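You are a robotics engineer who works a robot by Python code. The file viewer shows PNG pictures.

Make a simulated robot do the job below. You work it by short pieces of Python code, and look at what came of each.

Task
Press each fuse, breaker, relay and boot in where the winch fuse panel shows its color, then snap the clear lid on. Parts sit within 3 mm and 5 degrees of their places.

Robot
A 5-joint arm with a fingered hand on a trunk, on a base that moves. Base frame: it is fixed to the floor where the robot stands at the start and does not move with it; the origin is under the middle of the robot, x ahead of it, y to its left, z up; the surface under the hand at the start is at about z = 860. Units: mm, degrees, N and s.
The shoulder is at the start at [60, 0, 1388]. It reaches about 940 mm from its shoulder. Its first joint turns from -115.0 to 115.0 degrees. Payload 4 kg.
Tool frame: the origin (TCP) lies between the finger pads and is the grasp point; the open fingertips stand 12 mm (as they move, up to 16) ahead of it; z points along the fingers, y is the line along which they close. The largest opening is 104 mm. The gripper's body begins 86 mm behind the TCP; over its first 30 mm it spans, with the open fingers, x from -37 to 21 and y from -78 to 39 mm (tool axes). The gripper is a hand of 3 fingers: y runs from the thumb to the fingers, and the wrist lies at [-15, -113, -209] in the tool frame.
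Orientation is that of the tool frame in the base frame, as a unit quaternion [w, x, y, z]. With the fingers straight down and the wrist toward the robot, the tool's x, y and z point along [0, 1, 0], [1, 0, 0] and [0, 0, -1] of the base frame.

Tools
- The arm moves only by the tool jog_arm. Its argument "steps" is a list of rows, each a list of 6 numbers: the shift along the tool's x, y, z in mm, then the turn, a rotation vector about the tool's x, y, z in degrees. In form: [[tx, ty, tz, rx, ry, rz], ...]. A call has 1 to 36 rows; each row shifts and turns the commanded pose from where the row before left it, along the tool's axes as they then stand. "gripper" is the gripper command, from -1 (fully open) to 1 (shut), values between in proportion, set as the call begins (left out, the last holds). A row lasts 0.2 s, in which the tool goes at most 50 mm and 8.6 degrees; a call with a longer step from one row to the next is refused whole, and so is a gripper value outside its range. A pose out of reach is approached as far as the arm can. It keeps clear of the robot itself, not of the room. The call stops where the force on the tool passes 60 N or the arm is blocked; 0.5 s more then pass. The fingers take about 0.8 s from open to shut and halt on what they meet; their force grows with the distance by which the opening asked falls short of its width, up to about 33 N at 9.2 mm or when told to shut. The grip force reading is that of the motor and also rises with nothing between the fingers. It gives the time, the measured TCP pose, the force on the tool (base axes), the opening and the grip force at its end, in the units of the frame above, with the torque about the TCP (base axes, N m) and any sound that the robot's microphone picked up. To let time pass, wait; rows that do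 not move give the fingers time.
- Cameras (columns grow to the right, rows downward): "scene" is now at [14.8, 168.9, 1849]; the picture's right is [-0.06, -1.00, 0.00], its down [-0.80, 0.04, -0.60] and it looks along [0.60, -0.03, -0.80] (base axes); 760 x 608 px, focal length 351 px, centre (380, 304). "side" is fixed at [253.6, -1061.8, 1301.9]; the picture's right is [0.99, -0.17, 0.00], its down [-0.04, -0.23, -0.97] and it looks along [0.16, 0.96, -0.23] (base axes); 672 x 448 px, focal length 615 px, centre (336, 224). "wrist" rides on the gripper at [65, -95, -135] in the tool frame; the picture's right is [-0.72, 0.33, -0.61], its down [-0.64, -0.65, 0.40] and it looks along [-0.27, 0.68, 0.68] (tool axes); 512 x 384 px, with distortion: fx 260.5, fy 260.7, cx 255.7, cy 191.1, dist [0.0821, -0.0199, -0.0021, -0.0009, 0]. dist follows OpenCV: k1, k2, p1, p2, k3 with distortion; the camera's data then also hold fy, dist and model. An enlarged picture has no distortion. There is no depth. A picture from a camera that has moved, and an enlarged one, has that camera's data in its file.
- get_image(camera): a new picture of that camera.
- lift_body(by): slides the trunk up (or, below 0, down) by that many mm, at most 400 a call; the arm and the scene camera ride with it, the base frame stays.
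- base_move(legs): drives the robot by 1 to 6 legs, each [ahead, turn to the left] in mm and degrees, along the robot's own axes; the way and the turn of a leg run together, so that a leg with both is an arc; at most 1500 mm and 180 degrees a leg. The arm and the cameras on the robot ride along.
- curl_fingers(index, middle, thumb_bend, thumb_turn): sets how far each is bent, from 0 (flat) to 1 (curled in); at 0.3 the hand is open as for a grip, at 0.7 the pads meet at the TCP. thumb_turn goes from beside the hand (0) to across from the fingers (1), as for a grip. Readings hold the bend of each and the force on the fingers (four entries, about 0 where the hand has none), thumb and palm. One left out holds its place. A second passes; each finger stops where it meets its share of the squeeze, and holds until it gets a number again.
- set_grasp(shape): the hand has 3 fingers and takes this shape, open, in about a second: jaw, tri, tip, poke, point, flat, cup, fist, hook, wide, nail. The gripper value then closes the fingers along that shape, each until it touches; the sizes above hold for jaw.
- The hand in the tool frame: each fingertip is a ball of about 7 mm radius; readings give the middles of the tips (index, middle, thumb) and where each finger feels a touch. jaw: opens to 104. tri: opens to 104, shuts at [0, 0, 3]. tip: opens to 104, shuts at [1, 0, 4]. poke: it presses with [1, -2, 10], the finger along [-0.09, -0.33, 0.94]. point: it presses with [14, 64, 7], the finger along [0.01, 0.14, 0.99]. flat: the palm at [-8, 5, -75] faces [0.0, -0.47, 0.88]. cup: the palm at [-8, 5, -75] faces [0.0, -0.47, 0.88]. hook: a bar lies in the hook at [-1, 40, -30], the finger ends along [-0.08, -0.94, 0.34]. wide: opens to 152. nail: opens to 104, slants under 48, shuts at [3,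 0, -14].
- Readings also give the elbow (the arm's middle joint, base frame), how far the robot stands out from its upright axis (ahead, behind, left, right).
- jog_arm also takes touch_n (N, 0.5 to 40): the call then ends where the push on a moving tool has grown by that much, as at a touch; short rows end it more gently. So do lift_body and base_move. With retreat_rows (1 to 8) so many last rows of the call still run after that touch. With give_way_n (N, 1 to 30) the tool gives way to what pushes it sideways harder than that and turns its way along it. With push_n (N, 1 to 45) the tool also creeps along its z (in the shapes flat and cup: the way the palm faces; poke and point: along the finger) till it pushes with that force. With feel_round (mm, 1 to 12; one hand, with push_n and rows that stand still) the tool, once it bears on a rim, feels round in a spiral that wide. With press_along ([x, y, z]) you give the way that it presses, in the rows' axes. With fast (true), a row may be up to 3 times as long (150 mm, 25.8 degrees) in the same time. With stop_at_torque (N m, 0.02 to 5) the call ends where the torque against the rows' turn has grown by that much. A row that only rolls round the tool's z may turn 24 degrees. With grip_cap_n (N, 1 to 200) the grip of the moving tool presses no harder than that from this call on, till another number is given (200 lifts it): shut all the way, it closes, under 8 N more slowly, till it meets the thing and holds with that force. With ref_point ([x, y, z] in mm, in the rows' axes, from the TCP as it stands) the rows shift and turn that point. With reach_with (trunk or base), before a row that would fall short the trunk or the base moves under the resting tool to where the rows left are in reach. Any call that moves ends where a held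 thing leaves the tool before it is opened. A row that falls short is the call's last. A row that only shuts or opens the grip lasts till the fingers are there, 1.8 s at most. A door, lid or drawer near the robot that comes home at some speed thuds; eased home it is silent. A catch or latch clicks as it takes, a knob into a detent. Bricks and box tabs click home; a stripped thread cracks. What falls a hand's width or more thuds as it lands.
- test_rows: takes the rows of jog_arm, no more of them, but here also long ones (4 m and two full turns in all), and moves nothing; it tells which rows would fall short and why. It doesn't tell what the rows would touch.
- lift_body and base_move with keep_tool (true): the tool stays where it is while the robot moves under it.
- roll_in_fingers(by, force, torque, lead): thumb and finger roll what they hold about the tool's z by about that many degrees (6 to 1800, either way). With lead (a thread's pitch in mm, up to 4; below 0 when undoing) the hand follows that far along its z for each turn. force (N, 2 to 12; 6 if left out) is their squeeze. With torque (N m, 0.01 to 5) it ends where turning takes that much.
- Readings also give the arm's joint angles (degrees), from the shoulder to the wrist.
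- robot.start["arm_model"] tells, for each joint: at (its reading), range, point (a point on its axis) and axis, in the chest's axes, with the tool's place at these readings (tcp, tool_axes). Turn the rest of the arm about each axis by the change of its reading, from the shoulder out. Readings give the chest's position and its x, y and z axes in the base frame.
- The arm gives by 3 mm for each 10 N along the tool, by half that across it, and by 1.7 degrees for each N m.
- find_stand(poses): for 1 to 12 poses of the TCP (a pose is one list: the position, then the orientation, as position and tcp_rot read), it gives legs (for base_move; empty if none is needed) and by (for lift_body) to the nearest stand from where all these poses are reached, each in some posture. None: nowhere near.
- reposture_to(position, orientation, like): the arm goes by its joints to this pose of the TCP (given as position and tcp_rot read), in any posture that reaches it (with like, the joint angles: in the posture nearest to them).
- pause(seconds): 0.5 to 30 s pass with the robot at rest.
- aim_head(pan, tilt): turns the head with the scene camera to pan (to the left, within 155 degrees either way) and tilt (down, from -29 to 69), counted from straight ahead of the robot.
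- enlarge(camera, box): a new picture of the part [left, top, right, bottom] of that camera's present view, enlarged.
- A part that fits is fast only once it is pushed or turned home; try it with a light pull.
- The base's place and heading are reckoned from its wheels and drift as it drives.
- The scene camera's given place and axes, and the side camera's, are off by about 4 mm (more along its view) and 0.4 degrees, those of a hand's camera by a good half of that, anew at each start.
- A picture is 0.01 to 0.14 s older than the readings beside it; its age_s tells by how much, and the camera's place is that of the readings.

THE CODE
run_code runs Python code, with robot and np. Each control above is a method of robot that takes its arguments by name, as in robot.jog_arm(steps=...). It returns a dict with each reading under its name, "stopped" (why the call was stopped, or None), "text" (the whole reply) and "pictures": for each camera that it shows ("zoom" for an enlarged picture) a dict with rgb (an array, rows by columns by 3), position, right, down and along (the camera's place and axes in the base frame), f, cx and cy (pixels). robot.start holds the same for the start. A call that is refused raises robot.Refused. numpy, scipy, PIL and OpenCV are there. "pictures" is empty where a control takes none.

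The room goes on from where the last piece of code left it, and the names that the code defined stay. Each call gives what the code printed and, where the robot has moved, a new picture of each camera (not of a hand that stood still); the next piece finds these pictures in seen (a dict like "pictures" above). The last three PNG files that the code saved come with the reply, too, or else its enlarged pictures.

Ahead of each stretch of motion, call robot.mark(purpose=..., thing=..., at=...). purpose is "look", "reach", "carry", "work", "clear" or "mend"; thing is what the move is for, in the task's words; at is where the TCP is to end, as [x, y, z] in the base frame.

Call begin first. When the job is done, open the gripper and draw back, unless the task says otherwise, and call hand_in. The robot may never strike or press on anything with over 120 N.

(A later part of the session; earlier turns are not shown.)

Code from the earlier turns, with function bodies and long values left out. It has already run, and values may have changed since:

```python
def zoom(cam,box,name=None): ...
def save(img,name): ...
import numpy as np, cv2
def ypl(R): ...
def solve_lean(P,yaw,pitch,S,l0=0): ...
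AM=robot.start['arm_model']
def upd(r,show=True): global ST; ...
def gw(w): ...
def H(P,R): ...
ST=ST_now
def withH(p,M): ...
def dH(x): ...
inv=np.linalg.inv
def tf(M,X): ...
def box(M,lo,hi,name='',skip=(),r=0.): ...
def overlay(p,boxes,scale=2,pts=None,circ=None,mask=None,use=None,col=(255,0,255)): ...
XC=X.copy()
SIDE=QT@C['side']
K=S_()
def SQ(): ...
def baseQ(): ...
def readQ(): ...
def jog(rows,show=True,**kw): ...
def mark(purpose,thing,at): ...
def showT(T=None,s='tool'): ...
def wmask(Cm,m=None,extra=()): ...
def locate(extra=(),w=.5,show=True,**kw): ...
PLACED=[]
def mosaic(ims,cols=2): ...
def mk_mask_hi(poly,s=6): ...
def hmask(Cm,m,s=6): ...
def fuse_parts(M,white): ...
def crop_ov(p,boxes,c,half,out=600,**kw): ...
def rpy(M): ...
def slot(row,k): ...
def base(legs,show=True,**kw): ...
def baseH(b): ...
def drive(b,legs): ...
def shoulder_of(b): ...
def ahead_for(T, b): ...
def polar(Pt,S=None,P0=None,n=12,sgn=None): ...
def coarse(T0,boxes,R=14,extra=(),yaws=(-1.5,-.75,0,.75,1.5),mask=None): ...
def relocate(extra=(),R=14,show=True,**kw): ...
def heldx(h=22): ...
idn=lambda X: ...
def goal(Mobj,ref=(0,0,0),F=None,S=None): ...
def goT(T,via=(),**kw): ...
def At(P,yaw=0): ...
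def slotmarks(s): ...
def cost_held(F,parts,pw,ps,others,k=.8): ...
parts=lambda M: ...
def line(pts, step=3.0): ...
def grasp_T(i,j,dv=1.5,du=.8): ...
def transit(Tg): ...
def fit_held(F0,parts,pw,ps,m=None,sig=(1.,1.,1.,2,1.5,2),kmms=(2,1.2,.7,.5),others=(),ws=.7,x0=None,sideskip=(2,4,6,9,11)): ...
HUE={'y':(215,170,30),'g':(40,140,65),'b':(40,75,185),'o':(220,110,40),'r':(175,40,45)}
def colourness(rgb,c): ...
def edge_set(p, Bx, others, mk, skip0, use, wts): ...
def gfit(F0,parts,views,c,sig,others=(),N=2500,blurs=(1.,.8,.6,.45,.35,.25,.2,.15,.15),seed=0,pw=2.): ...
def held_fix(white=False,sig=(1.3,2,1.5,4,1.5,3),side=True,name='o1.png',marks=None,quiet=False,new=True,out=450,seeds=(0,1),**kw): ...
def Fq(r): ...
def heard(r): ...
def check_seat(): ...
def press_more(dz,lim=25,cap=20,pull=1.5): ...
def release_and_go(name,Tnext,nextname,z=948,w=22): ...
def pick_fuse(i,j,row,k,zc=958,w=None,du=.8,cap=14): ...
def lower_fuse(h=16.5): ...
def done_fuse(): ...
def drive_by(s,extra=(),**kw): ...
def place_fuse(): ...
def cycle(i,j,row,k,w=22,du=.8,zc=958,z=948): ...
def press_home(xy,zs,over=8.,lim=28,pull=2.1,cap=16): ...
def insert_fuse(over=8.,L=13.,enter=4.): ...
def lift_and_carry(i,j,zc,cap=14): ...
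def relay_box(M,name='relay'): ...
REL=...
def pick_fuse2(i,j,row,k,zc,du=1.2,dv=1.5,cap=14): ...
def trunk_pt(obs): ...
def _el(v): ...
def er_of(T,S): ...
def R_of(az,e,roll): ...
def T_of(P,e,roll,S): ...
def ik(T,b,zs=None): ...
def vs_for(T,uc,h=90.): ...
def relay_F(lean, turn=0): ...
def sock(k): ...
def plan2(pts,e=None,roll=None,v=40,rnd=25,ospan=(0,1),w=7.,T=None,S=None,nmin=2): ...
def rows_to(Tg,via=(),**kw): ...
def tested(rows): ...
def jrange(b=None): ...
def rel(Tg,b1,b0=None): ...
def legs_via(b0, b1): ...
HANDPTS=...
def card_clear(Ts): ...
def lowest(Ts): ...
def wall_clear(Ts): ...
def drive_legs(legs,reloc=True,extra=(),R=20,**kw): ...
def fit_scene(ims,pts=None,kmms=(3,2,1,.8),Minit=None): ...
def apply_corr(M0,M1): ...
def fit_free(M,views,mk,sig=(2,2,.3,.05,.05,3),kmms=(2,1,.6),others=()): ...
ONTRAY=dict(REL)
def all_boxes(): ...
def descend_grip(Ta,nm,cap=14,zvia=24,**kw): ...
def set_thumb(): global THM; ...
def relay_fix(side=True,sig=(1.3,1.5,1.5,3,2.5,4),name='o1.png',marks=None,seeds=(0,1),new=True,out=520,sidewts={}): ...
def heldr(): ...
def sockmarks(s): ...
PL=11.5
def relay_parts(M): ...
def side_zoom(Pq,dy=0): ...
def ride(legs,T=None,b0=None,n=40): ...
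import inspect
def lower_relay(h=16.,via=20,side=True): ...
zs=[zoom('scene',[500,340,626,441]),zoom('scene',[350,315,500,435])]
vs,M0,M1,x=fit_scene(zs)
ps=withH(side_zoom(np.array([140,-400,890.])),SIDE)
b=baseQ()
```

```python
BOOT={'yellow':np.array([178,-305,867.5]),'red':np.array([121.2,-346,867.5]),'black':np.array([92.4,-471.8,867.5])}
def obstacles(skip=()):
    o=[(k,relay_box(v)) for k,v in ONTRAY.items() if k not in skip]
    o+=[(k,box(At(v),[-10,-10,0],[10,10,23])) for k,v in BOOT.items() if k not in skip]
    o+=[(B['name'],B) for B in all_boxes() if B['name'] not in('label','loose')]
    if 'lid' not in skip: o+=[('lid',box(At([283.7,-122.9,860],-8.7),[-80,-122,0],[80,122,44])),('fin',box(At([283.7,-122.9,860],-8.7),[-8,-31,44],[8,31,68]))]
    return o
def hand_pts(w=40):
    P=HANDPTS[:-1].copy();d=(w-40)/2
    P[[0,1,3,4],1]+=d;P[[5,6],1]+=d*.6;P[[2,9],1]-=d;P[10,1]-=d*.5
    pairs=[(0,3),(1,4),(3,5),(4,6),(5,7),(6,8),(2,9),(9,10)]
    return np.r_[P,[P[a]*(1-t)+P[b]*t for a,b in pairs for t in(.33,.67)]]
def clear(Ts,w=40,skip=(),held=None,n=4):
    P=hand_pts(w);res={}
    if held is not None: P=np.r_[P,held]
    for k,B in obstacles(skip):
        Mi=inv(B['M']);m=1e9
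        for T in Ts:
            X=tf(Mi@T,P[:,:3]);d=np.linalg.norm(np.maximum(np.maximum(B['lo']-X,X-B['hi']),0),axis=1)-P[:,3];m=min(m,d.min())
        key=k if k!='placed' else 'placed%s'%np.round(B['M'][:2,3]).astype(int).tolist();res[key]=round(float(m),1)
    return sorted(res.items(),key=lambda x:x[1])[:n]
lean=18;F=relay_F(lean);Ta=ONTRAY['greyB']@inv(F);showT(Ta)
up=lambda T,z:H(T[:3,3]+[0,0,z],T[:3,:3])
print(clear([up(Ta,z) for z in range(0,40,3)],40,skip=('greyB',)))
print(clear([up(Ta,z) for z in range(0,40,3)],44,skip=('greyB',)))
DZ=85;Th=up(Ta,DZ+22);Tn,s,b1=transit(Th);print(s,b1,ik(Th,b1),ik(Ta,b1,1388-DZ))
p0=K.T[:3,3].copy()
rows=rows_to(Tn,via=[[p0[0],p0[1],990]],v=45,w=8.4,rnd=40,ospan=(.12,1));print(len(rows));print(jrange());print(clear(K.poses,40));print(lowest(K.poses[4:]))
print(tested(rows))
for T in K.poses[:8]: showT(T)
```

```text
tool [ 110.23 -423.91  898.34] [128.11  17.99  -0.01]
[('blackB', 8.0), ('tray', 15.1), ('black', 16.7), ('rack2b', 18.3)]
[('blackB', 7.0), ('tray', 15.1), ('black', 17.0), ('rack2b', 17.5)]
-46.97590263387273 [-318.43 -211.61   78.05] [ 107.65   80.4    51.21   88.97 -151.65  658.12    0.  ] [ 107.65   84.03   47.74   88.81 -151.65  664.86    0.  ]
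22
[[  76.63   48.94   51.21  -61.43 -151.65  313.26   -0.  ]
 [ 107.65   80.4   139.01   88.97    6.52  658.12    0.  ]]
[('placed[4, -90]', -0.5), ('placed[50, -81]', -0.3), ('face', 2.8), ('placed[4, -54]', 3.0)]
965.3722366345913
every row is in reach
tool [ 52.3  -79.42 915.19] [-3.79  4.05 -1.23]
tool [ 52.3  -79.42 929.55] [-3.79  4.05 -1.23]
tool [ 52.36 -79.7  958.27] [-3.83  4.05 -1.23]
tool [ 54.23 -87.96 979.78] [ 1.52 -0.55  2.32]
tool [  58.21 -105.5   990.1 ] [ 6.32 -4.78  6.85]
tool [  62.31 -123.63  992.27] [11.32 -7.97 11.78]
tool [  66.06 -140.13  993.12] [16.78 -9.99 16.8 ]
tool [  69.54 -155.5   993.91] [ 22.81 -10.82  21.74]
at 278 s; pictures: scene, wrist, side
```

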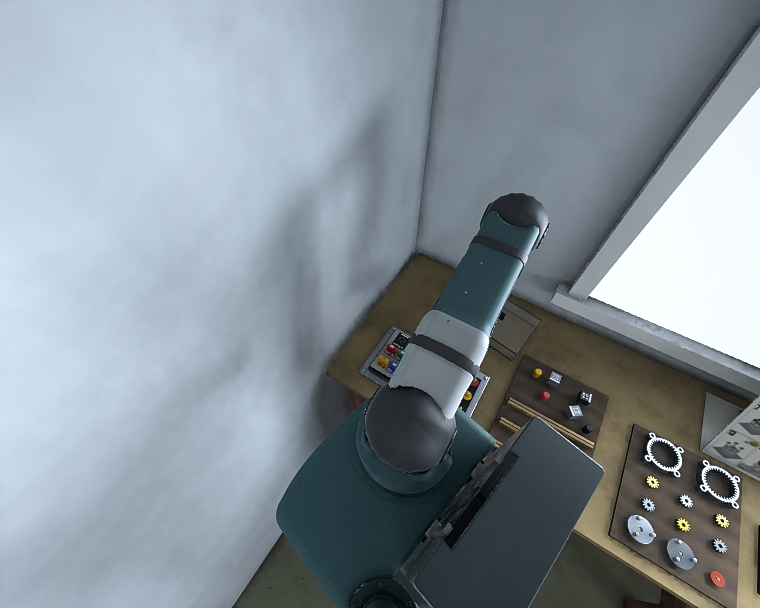

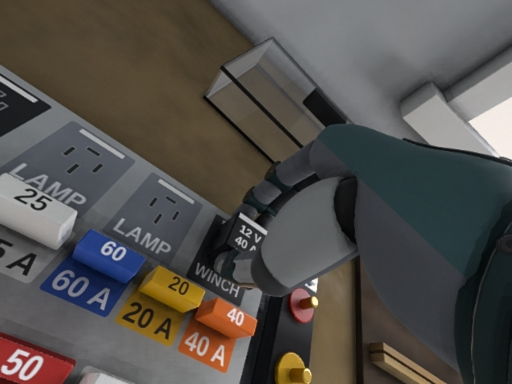

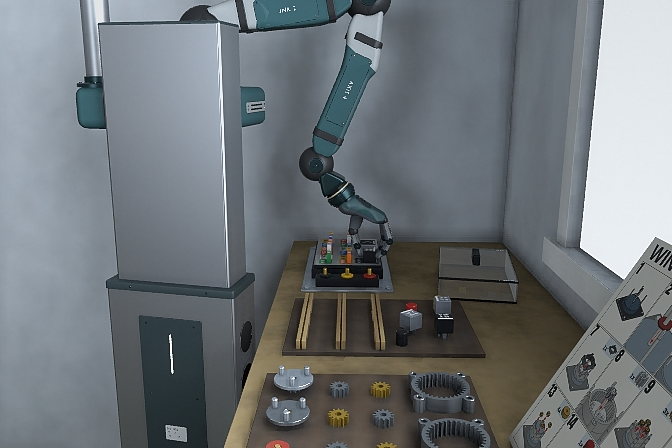

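```python
mark('clear','black relay',Tn[:3,3])
jog([[0]*6]*2+rows,gripper=gw(34));K.T=readQ();showT()
mark('reach','grey relay',Th[:3,3])
r=base([[float(s),0]],show=False);print(baseQ(),r['stopped']);showT()
```

```text
t 284.4 read [ 119.91 -377.56 1009.2 ] [128.41  17.85  -0.25] F [ 0.05 -0.61  0.2 ] w 32.9 ff 0.1 stop None []
tool [ 119.91 -377.56 1009.2 ] [128.41  17.85  -0.25]
[-319.14 -210.43   78.08] None
tool [ 110.32 -423.26 1007.9 ] [128.32  17.88  -0.12]
at 286 s; pictures: scene, wrist, side
```

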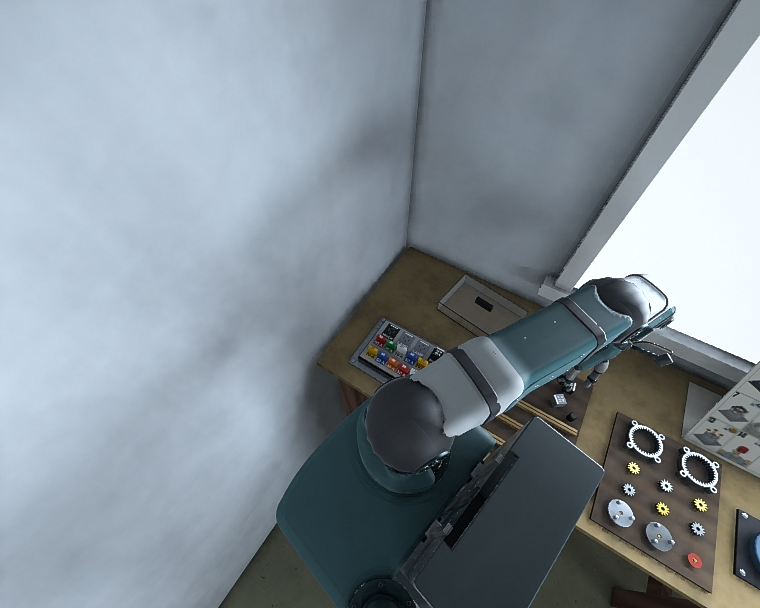

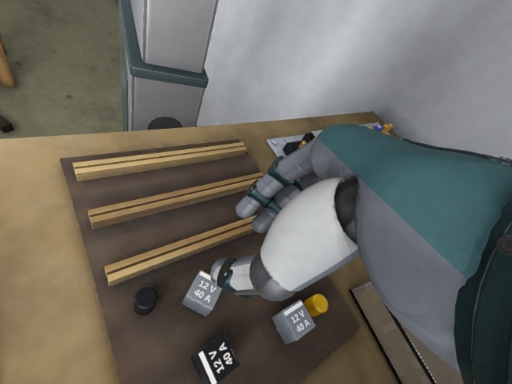

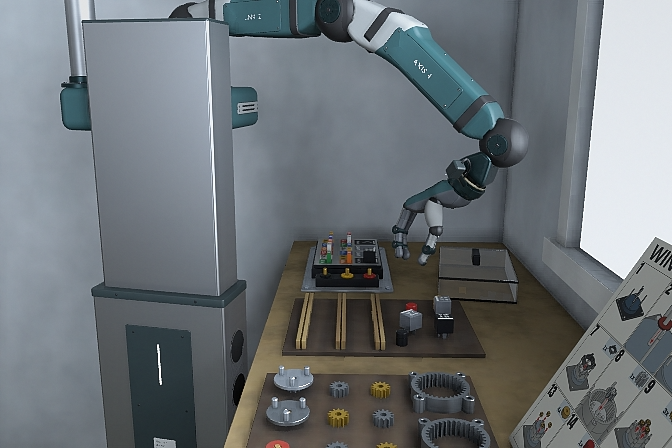

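```python
relocate(R=12);print(baseQ())
p=robot.get_image(camera='wrist')['pictures']['wrist'];save(overlay(withH(p,K.T@XC),all_boxes(),scale=2,mask=wmask(K.T@XC)),'o1.png')
ps=withH(side_zoom(np.array([30,-81,905.])),SIDE)
res=fit_free(At(sock(3)),[ps],lambda M:[relay_box(M,'held')],sig=(1,.1,2,.1,2,1),others=[])
print(res[0][:3,3]-sock(3),rpy(res[0]));save(crop_ov(ps,all_boxes(),sock(3)+[0,0,10],40,700),'o2.png')
```

```text
coarse (9.33, np.float64(0.0), np.float64(1.5), 0)
fix [-0.89  0.6   0.42 -0.18 -0.04  0.04] (1243, 0.105, 0.87)
tool [ 109.43 -421.16 1008.32] [128.36  17.95   0.05]
[-320.19 -208.65   78.13]
[ 0.06 -0.    0.24] [ 0.   -0.63 -1.35]
at 286 s; pictures: o1.png, o2.png
```

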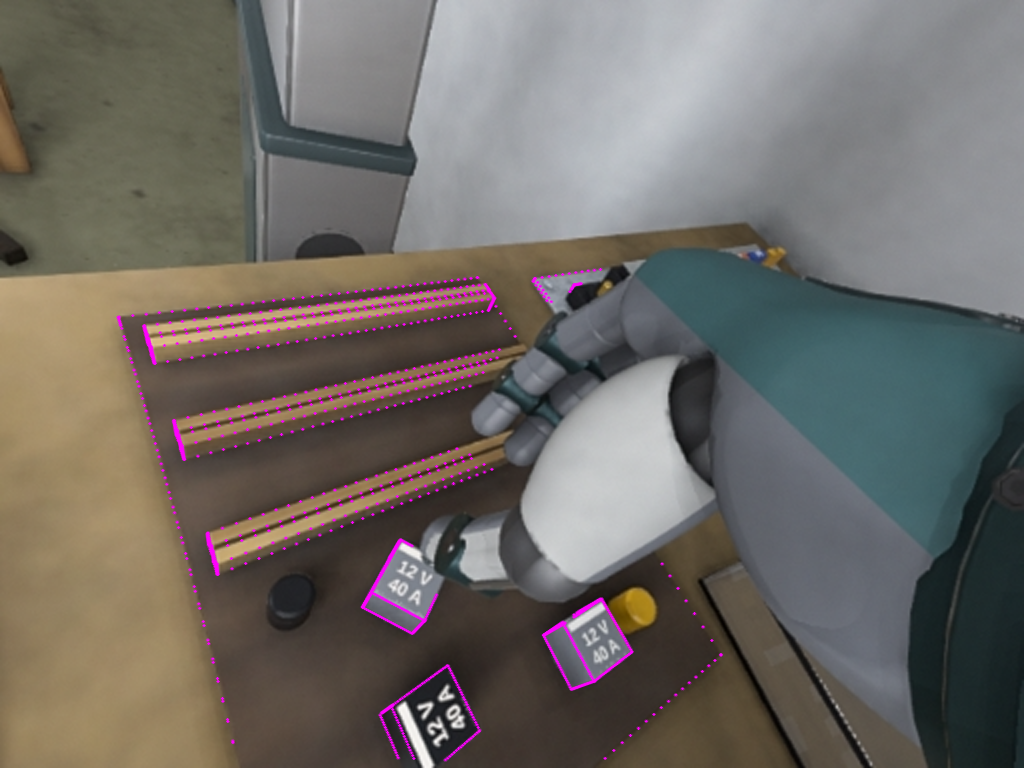

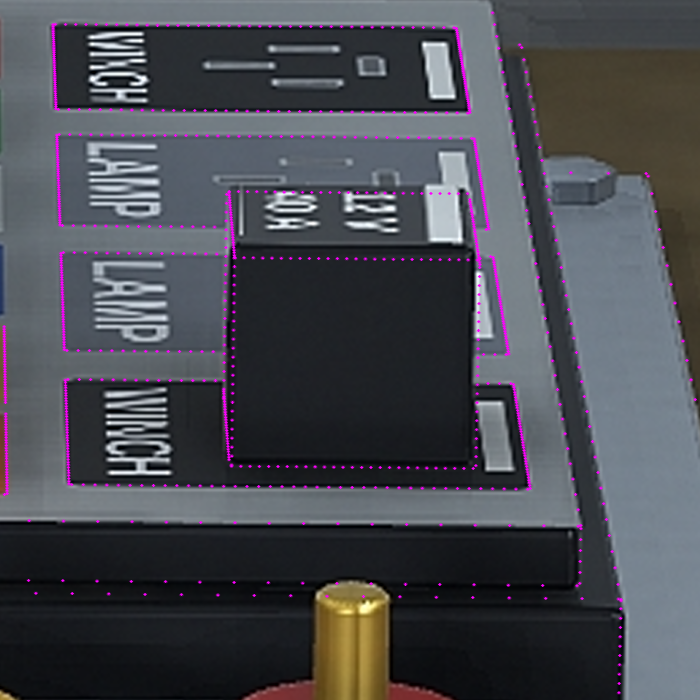

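```python
mark('reach','grey relay',Ta[:3,3])
r=upd(robot.lift_body(by=-84));K.T=readQ()
locate(kmms=(2.5,1.2,.6),w=1.)
pw=withH(zoom('wrist',[170,200,320,312]),K.T@XC);ps=withH(side_zoom(np.array([120,-424,905.])),SIDE)
save(mosaic([crop_ov(pw,all_boxes(),tf(ONTRAY['greyB'],[0,0,20])[0],45,560),crop_ov(ps,all_boxes(),tf(ONTRAY['greyB'],[0,0,30])[0],55,560)]),'o1.png')
y,l,p=ypl(Ta[:3,:3]);print('lean needed',solve_lean(Ta[:3,3],y,0,SQ(),l),ik(Ta,baseQ()))
```

```text
t 287.5 read [ 110.03 -422.35  926.2 ] [128.36  17.88  -0.12] F [ 1.24 -0.   -0.9 ] w 32.9 ff 0.1 stop None []
fix [-0.39  0.4  -0.66 -0.09 -0.06 -0.  ] (1069, 0.087, 0.83)
tool [ 109.64 -421.95  925.54] [128.35  17.89  -0.01]
lean needed 17.86934168022274 [ 107.82   84.77   45.93   89.87 -151.72  668.12   -0.06]
at 288 s; pictures: scene, wrist, side, o1.png
```

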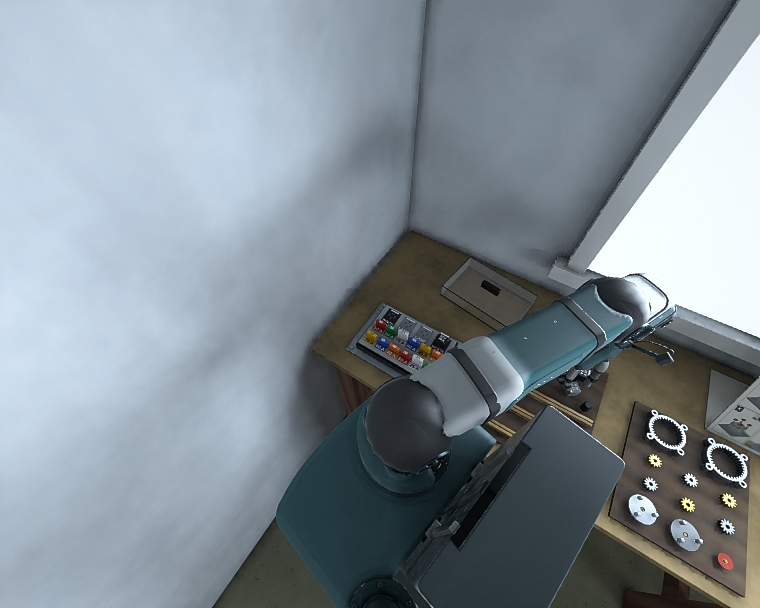

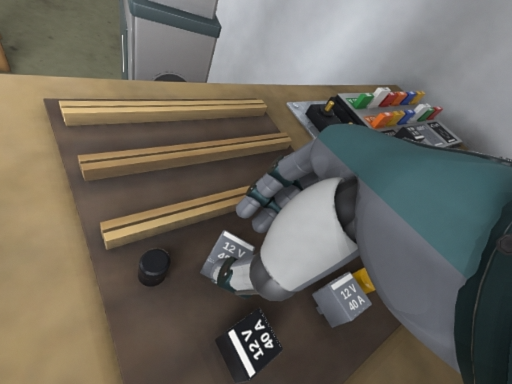

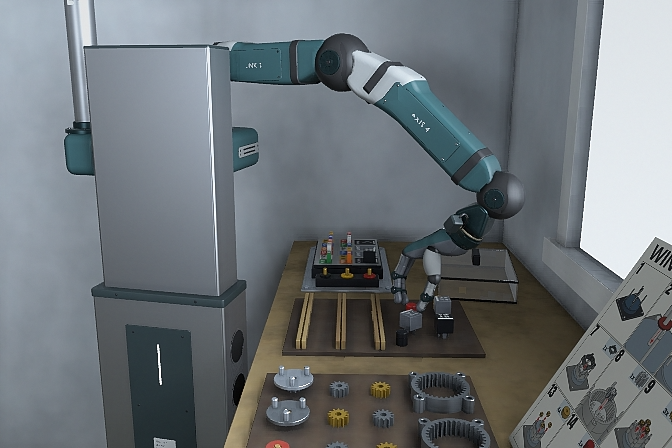

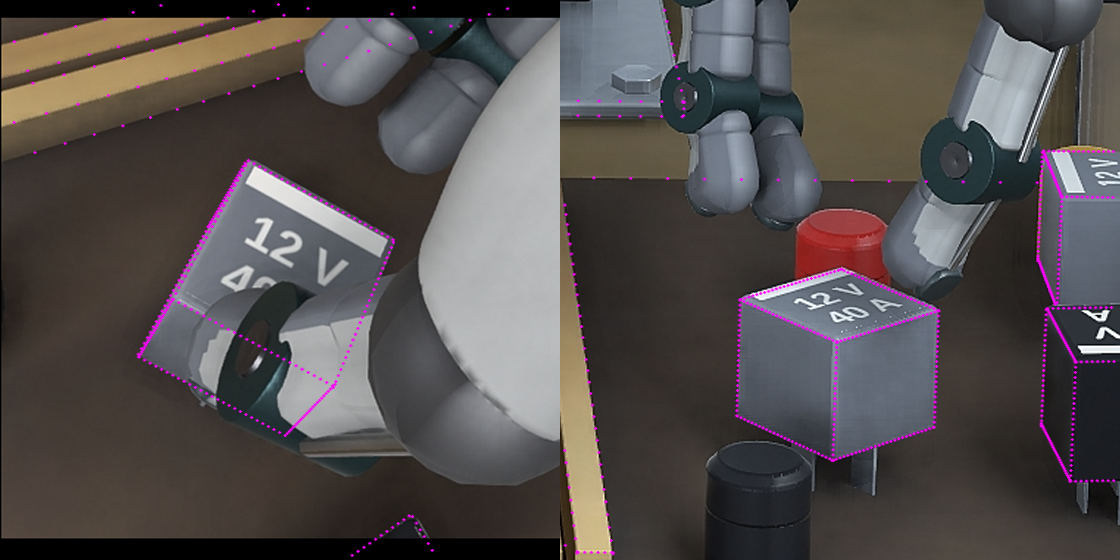

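```python
print(ST['fingertips'])
descend_grip(Ta,'grey relay',zvia=20,gripper=gw(41))
K.nm='grey relay';K.c='e';K.sl=sock(2)
Mg=ONTRAY.pop('greyB');K.F=inv(K.T)@Mg
locate(heldr(),kmms=(2.5,1.2,.6));K.F=inv(K.T)@Mg
print(HUE); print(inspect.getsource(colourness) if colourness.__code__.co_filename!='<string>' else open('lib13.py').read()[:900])
```

```text
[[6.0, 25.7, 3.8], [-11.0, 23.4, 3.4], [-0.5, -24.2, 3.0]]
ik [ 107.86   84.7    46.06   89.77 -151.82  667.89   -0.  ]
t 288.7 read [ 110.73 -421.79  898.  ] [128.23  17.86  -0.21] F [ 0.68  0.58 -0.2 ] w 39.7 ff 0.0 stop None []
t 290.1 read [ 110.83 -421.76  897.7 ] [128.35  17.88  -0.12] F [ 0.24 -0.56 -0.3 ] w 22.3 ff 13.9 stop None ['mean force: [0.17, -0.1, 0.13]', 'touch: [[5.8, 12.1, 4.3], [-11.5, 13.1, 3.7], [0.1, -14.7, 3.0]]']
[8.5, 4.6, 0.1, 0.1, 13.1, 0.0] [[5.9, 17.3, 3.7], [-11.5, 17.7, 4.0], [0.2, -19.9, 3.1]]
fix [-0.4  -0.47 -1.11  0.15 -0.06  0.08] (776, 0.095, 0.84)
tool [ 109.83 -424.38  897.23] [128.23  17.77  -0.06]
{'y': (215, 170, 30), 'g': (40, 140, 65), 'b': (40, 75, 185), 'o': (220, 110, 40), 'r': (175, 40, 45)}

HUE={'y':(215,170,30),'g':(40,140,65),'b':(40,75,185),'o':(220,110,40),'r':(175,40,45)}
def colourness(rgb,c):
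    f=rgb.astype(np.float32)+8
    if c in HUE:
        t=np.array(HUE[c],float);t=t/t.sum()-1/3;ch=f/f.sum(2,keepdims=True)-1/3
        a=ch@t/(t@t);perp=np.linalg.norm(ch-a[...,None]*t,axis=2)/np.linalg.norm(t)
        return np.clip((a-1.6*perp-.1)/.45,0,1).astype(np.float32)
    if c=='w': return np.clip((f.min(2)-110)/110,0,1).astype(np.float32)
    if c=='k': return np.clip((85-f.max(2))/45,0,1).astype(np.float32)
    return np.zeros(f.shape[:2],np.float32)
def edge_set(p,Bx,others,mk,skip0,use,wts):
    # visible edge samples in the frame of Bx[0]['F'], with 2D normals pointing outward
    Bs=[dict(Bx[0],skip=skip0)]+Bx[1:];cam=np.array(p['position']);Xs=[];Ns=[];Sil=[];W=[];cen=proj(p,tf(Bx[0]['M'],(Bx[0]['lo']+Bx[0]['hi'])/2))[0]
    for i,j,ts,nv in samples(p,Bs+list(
at 290 s; pictures: scene, wrist, side, 971_zoom.png, 972_zoom.png, 973_zoom.png
```

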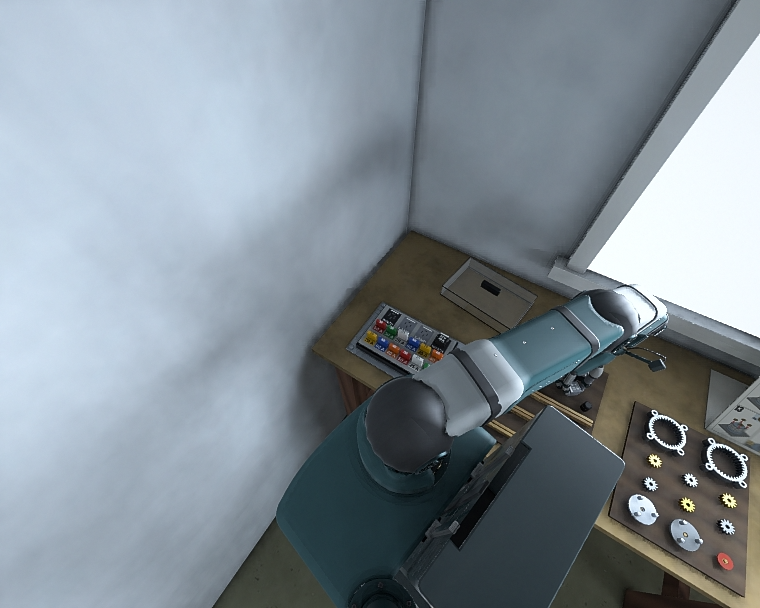

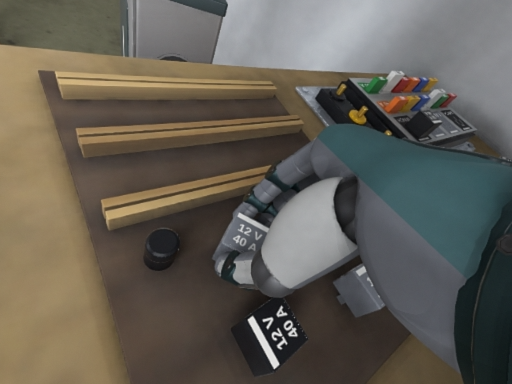

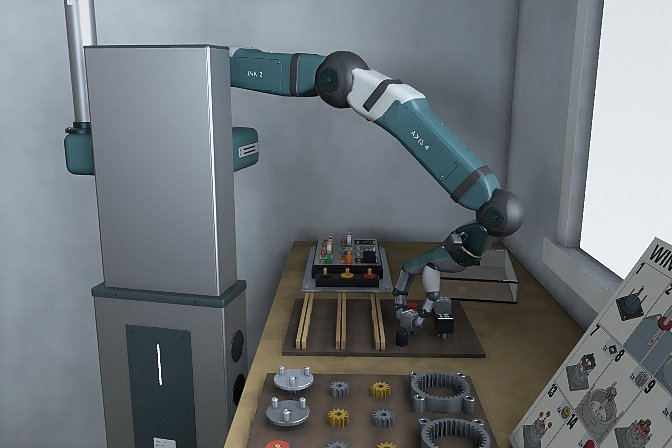

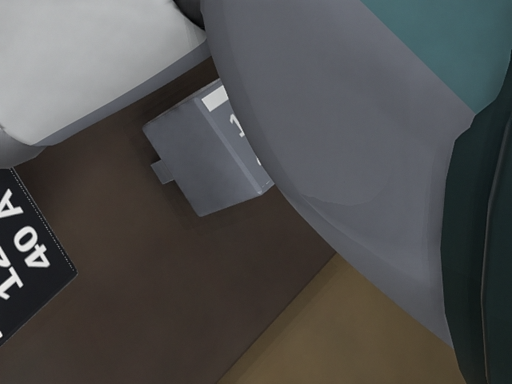

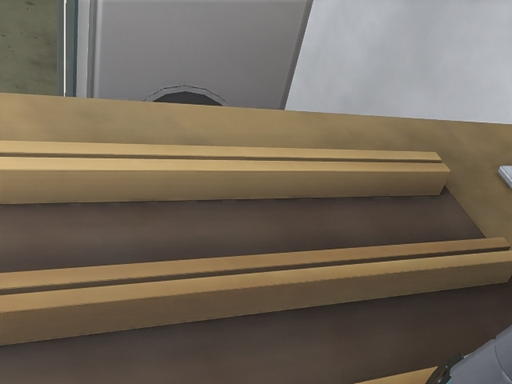

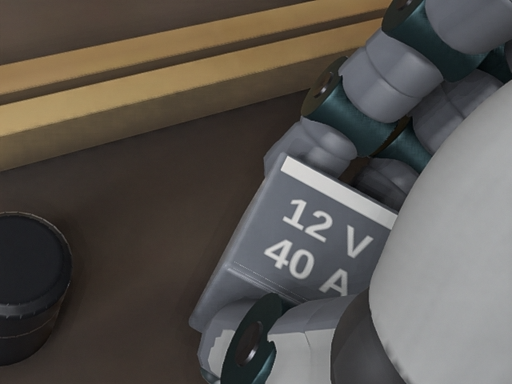

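```python
M=relay_fix(side=True,sig=(1.3,1.3,.8,2,2,3))
print('F ypl',np.round(ypl(inv(K.F)[:3,:3]),2),inv(K.F)[:3,3])
def heldpts(): return np.array([[*tf(K.F,[a,b,c])[0],2.] for a in(-13,13) for b in(-13,13) for c in(1,24)]+[[*tf(K.F,[a,b,-PL+1])[0],2.] for a,b in((8.4,0),(-11,0),(0,8.4),(0,-8.4))])
Tg=At(K.sl)@inv(K.F);Th=Tg.copy();Th[2,3]=975;Tn,s,b1=transit(Th);print(s,b1,ik(Th,b1),ik(Tg,b1))
p0=K.T[:3,3].copy()
rows=rows_to(Tn,via=[[p0[0],p0[1],975]],v=45,w=8.4,rnd=35,ospan=(.13,1));print(len(rows));print(jrange());print(clear(K.poses[1:],22,held=heldpts()));print(clear(K.poses[4:],22,held=heldpts()))
print(tested(rows))
for T in K.poses[:6]: showT(T)
Ts,_=ride([[s,0]],Tn);print(clear(Ts,22,held=heldpts()))
```

```text
held [-1.39 -0.3   0.79 -1.73 -0.56 -0.43] [0.63 0.33] 197 base [ 112.54 -424.66  879.64] tip [ 112.75 -424.36  868.14] rpy [ -0.31  -2.25 127.66] 2nd [ 0.   -0.   -0.   -0.02  0.   -0.  ]
F ypl [ 0.56 19.52  0.5 ] [ 2.06  1.44 17.63]
-84.58280215099533 [-338.76 -292.52   78.06] [ 53.35  43.36 137.11 -41.18  30.81 323.56   0.  ] [ 53.35  55.56 131.48 -47.75  30.81 353.5    0.  ]
23
[[  53.35   37.75   46.12  -41.18 -151.97  322.69   -0.  ]
 [ 107.77   84.78  137.27   90.13   30.81  667.79    0.  ]]
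[('tray', 14.1), ('blackB', 18.9), ('black', 18.9), ('placed[50, -81]', 26.1)]
[('placed[50, -81]', 26.1), ('face', 48.5), ('placed[4, 18]', 50.7), ('red', 54.3)]
every row is in reach
tool [ 109.83 -424.38  897.23] [128.24  17.79  -0.05]
tool [ 109.83 -424.38  911.88] [128.24  17.79  -0.05]
tool [ 109.82 -424.32  941.18] [128.24  17.79  -0.05]
tool [ 108.03 -402.77  973.33] [127.76  19.27   2.35]
tool [ 105.24 -369.25  975.  ] [124.17  22.33   8.9 ]
tool [ 102.85 -340.5   975.  ] [119.85  24.03  15.42]
[('placed[4, 18]', 39.0), ('placed[50, -81]', 39.0), ('placed[4, -18]', 40.3), ('placed[4, -54]', 42.1)]
at 290 s; pictures: scene, wrist, side, o1.png
```

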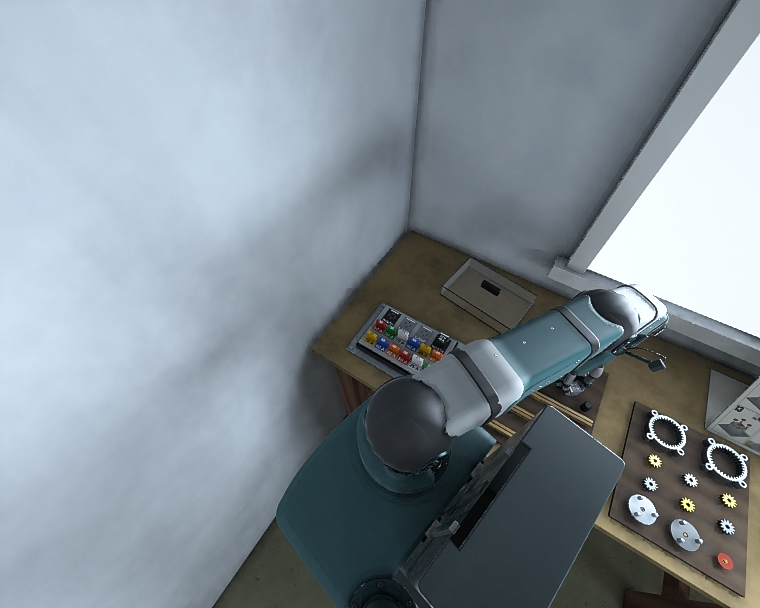

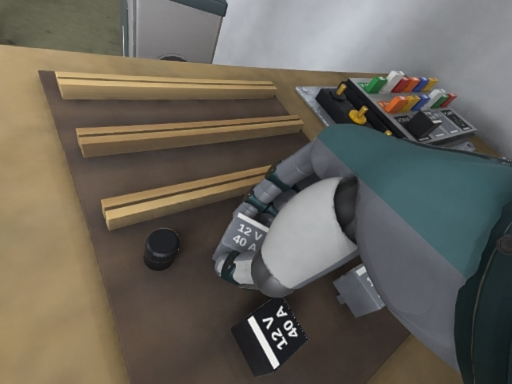

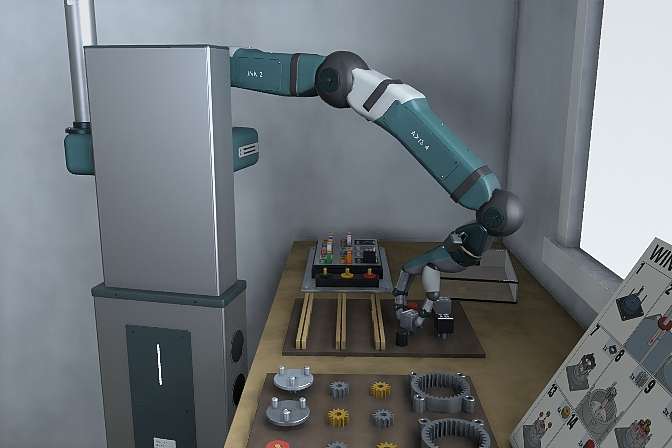

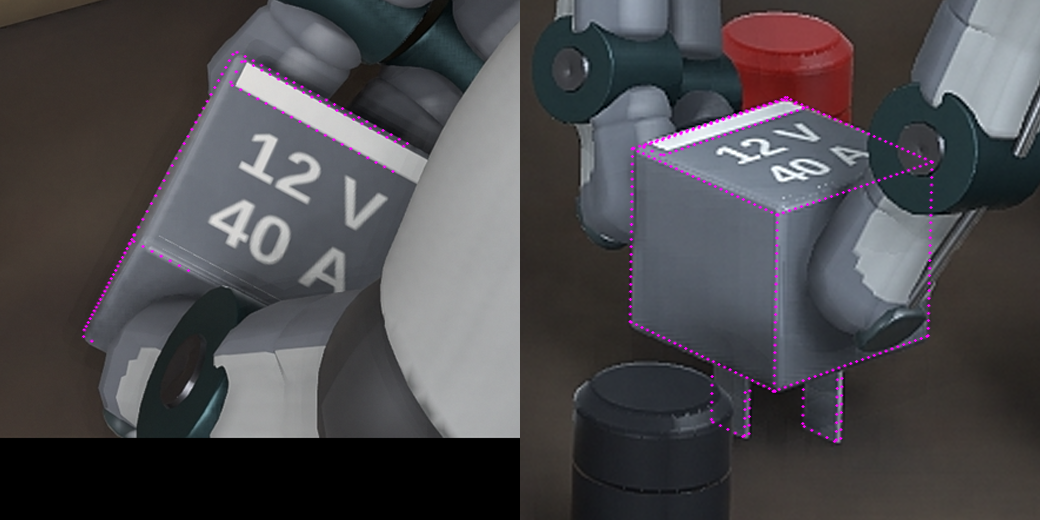

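```python
mark('carry',K.nm,Th[:3,3])
jog(rows);print(ST['finger forces'],ST['fingertips'])
locate(heldr(),kmms=(4,2.5,1.2,.6),w=1.);M=relay_fix(side=True,sig=(1.3,1.3,1.3,2.5,2,3))
print('F ypl',np.round(ypl(inv(K.F)[:3,:3]),2),inv(K.F)[:3,3])
Tg=At(K.sl)@inv(K.F);s=ahead_for(Tg,baseQ());print('drive',s)
```

```text
t 295.1 read [ 70.64  57.47 975.1 ] [ 0.39 19.49  0.9 ] F [ 0.71  0.48 -0.4 ] w 22.1 ff 14.3 stop None ['touch: [[4.8, 12.7, 4.3], [-12.0, 13.2, 4.5], [-1.6, -15.3, 2.8]]']
[8.6, 5.0, 0.0, 0.2, 13.6, 0.0] [[5.5, 17.4, 3.8], [-11.5, 17.7, 4.0], [-0.6, -19.6, 3.4]]
fix [ 2.36 -2.55 -0.97 -0.07  0.23 -0.2 ] (576, 0.089, 0.93)
tool [ 72.12  54.64 974.03] [ 0.34 19.46  0.72]
held [-0.45 -0.81 -0.17  1.8   0.37  1.96] [0.55 0.33] 206 base [ 69.42  52.91 956.25] tip [ 69.3   53.26 944.76] rpy [1.75 0.59 1.74] 2nd [-0.    0.   -0.   -0.01 -0.01 -0.01]
F ypl [-1.41 17.72  0.12] [ 2.58  2.19 17.74]
drive -43.45637277816009
at 295 s; pictures: scene, wrist, side, o1.png
```

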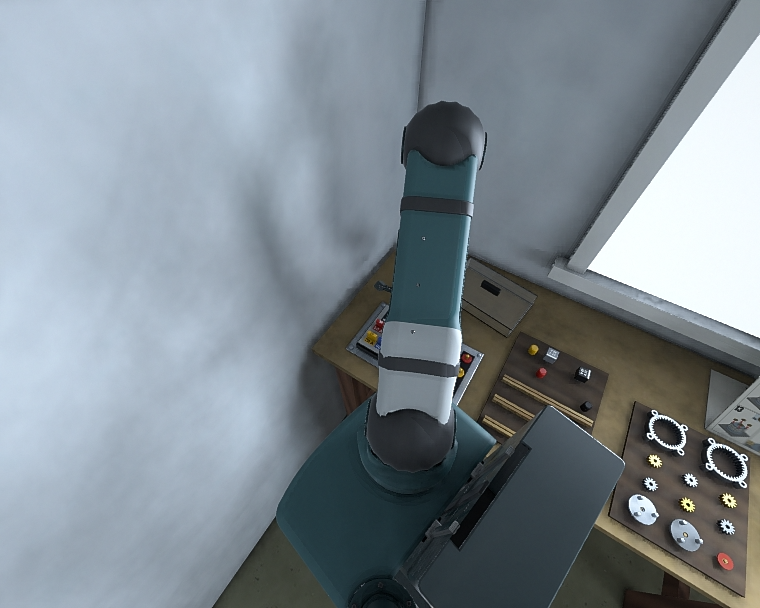

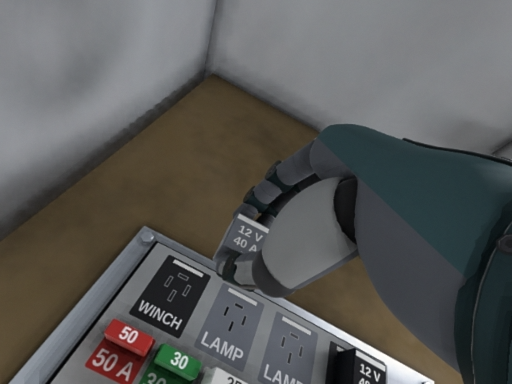

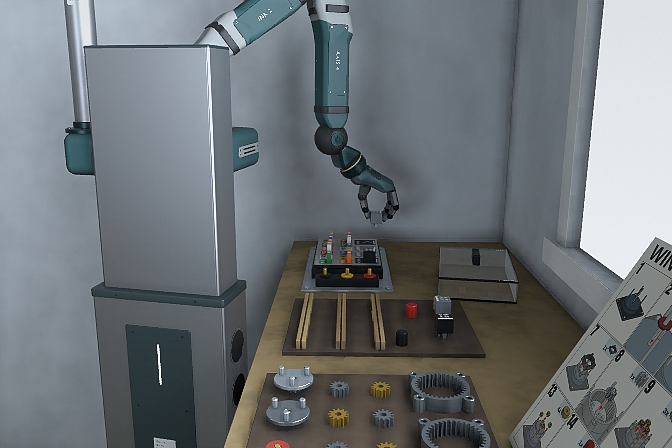

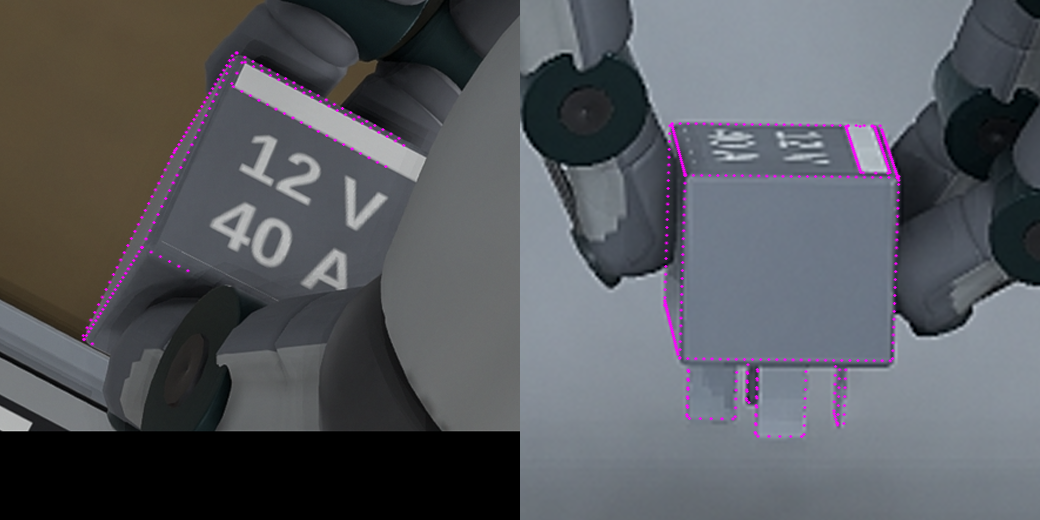

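```python
mark('carry',K.nm,(At(K.sl+[0,0,16])@inv(K.F))[:3,3])
drive_by(-48,heldr());M=relay_fix(side=True,sig=(1,1,1,2,1.5,2),name='o2.png')
Tg=goal(At(K.sl+[0,0,16]),(0,0,-PL));print('planned rpy',rpy(Tg@K.F),clear([Tg,up(Tg,-16)],22))
```

```text
drove [-48.   -47.86 -46.26] base [-328.3  -257.78   78.07] []
tool [ 62.15   8.38 973.86] [ 0.42 19.41  0.79]
held [ 0.01  0.08 -0.12  0.01 -0.46 -0.14] [0.54 0.33] 206 base [ 59.57   6.72 955.98] tip [ 59.52   7.07 944.48] rpy [1.71 0.21 1.67] 2nd [ 0.   -0.   -0.   -0.   -0.02  0.  ]
planned rpy [0.05 0.02 0.04] [('face', 2.2), ('placed[4, -18]', 8.0), ('body', 9.2), ('placed[4, -54]', 11.1)]
at 297 s; pictures: scene, wrist, side, o2.png
```

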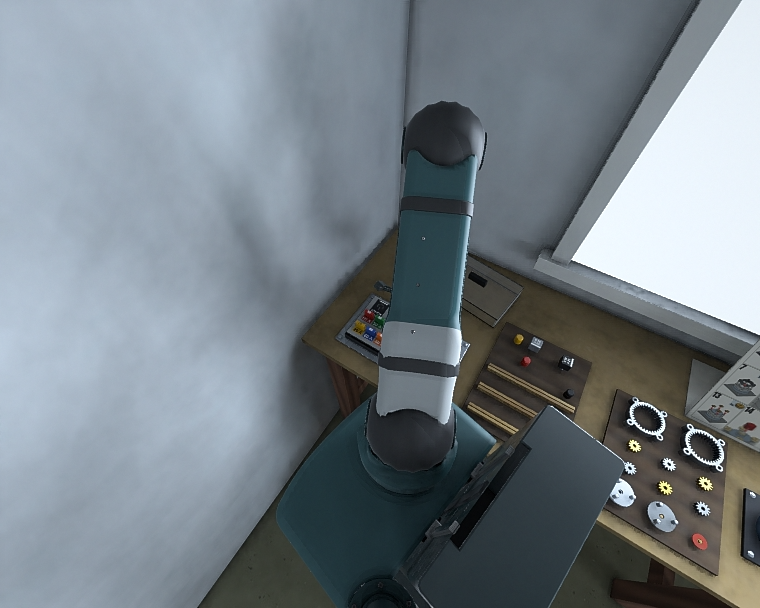

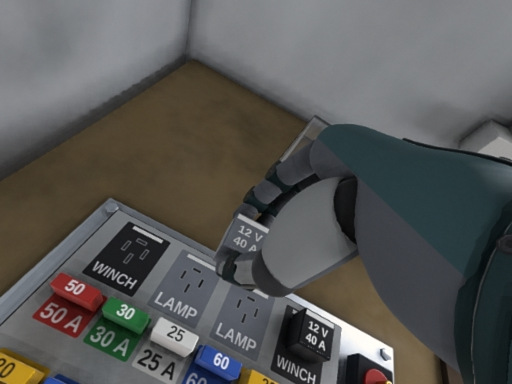

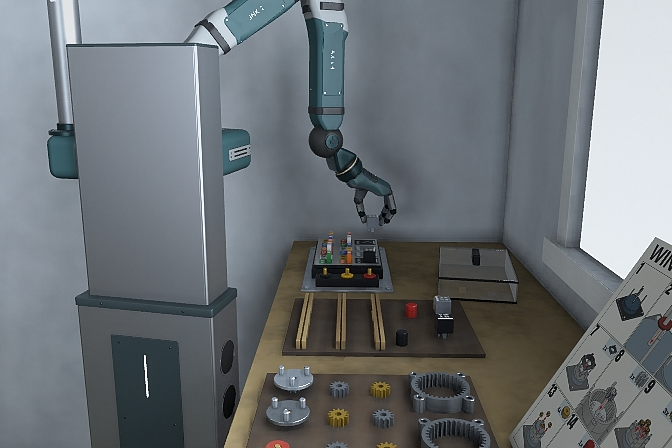

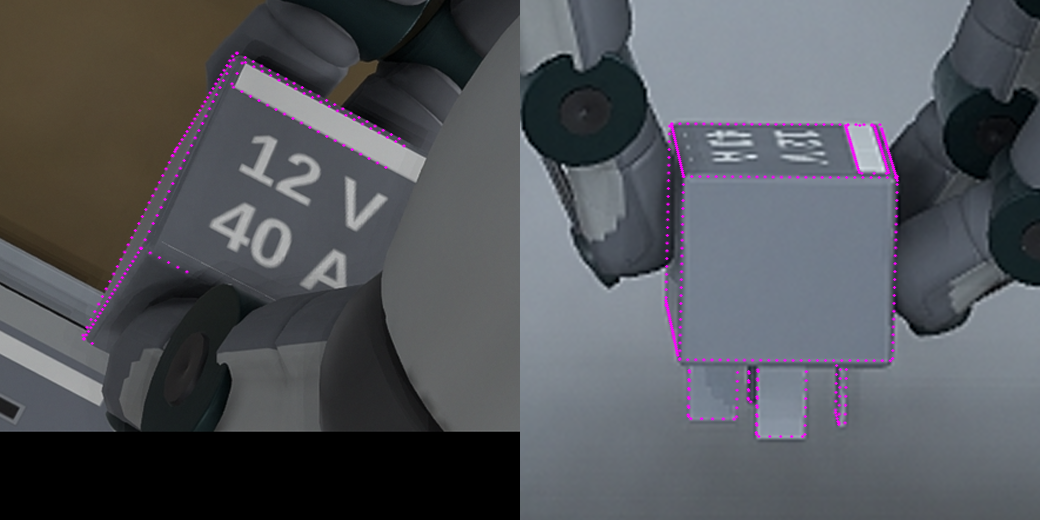

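```python
M=lower_relay(via=26)
```

```text
planned rpy [0.05 0.02 0.04]
t 298.1 read [ 52.93 -24.57 929.  ] [-1.17 17.8   0.7 ] F [-0.07  0.29 -0.2 ] w 21.5 ff 14.0 stop None ['touch: [[6.5, 13.1, 4.0], [-10.8, 12.7, 3.9], [0.1, -14.5, 2.6]]']
fix [ 0.45 -0.12 -0.37  0.03  0.09  0.08] (797, 0.101, 0.81)
tool [ 53.24 -25.04 929.28] [-1.16 17.76  0.68]
held [-0.08 -0.01  0.21 -1.58 -0.59 -1.82] [0.55 0.33] 138 base [ 50.73 -27.62 911.66] tip [ 50.82 -27.93 900.16] rpy [-1.52 -0.49 -1.71] 2nd [ 0.   -0.01  0.   -0.03  0.02 -0.08]
at 298 s; pictures: scene, wrist, side, o1.png
```

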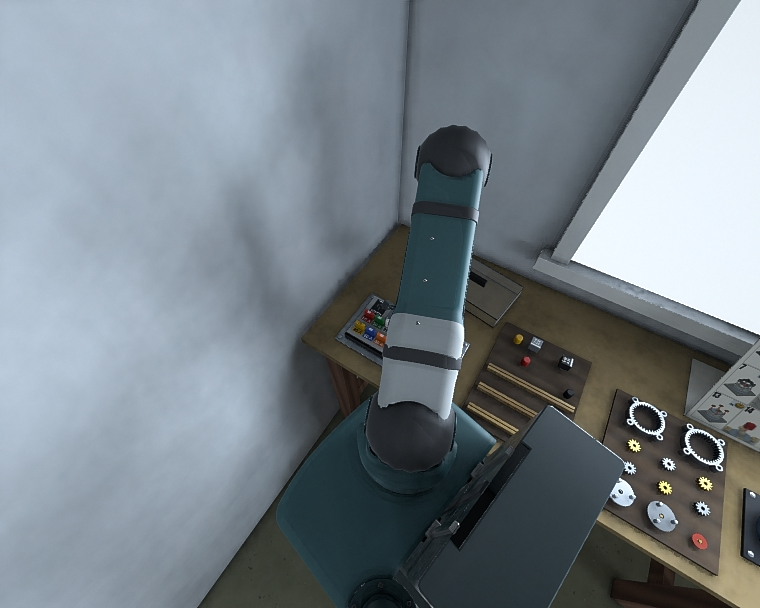

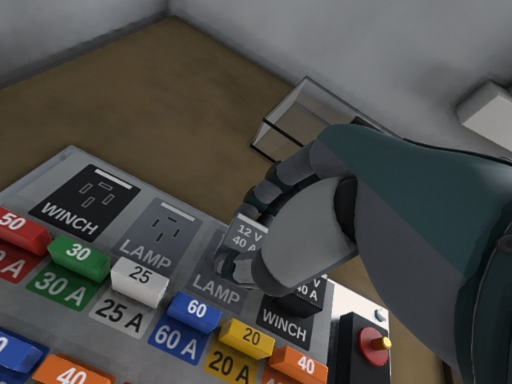

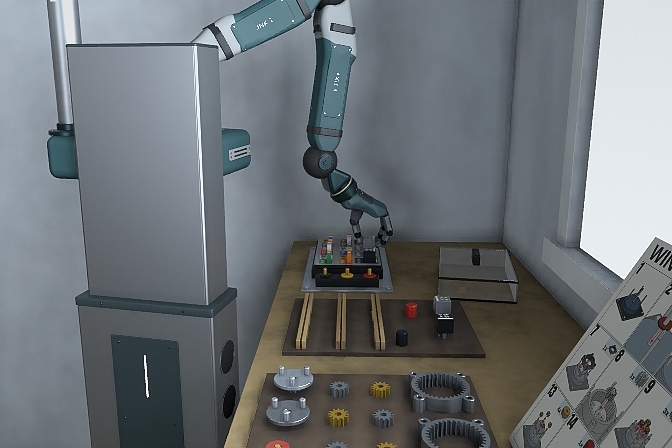

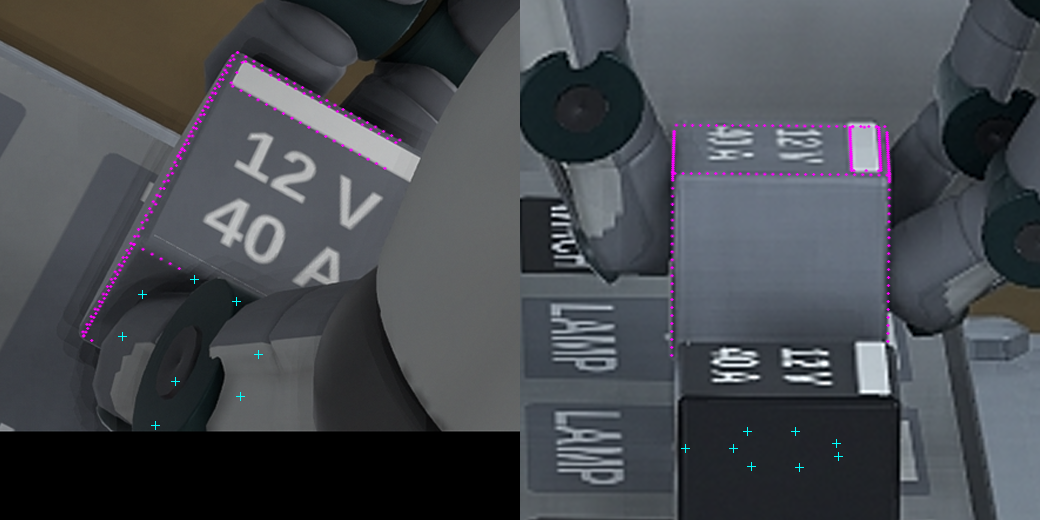

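```python
K.F=K.F@dH([0,.15,0,.5,.2,.6])
ok=insert_fuse(over=8.,L=PL,enter=4.);print(ok,ST['finger forces'],ST['fingertips'])
locate(heldr(),kmms=(2.5,1.2,.6));M=relay_fix(sig=(.7,.8,1.5,1.5,1,1.5));print('seat error',M[:3,3]-K.sl)
```

```text
t 299.2 read [ 51.99 -24.97 923.9 ] [-1.19 17.82  0.54] F [0.54 0.34 1.3 ] w 21.5 ff 14.6 stop None ['touch: [[6.2, 12.8, 3.4], [-10.8, 12.6, 3.9], [-0.5, -15.1, 2.6]]']
t 301.2 read [ 52.6  -25.33 912.6 ] [-1.09 17.95  0.13] F [ 1.7  -0.61 17.7 ] w 23.9 ff 16.2 stop None ['mean force: [0.39, -0.15, 17.45]', 'touch: [[7.2, 12.7, 3.5], [-12.1, 12.8, 3.1], [0.8, -14.6, 2.9]]', 'heard: snap']
!! reading differs from reckoning by 7.228546789016002
t 302.3 read [ 52.79 -26.11 915.3 ] [-1.26 17.65  0.53] F [-1.37  2.65 -7.6 ] w 22.7 ff 16.1 stop None ['mean force: [-0.66, 1.91, -6.77]', 'touch: [[6.6, 13.2, 4.0], [-12.3, 12.7, 3.6], [0.0, -15.0, 2.6]]']
!! reading differs from reckoning by 9.215986162084628
pressed [ 0.41 -0.05 17.45] pulled [-1.1   1.7  -6.77] []
True [9.4, 4.4, 0.0, 0.0, 14.8, 0.0] [[6.3, 16.8, 3.8], [-12.6, 18.4, 3.9], [0.3, -20.0, 3.1]]
fix [ 0.04  0.85 -0.51  0.05  0.14  0.06] (785, 0.102, 0.81)
tool [ 52.83 -25.26 914.79] [-1.2  17.69  0.67]
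held [ 0.03  0.96  0.32 -0.9   0.82 -0.42] [0.65 0.33] 161 base [ 50.13 -27.01 897.47] tip [ 50.01 -27.41 885.98] rpy [-1.98  0.54 -1.59] 2nd [-0.    0.    0.    0.02  0.    0.  ]
seat error [-0.07 -0.01  1.66]
at 302 s; pictures: scene, wrist, side, o1.png
```

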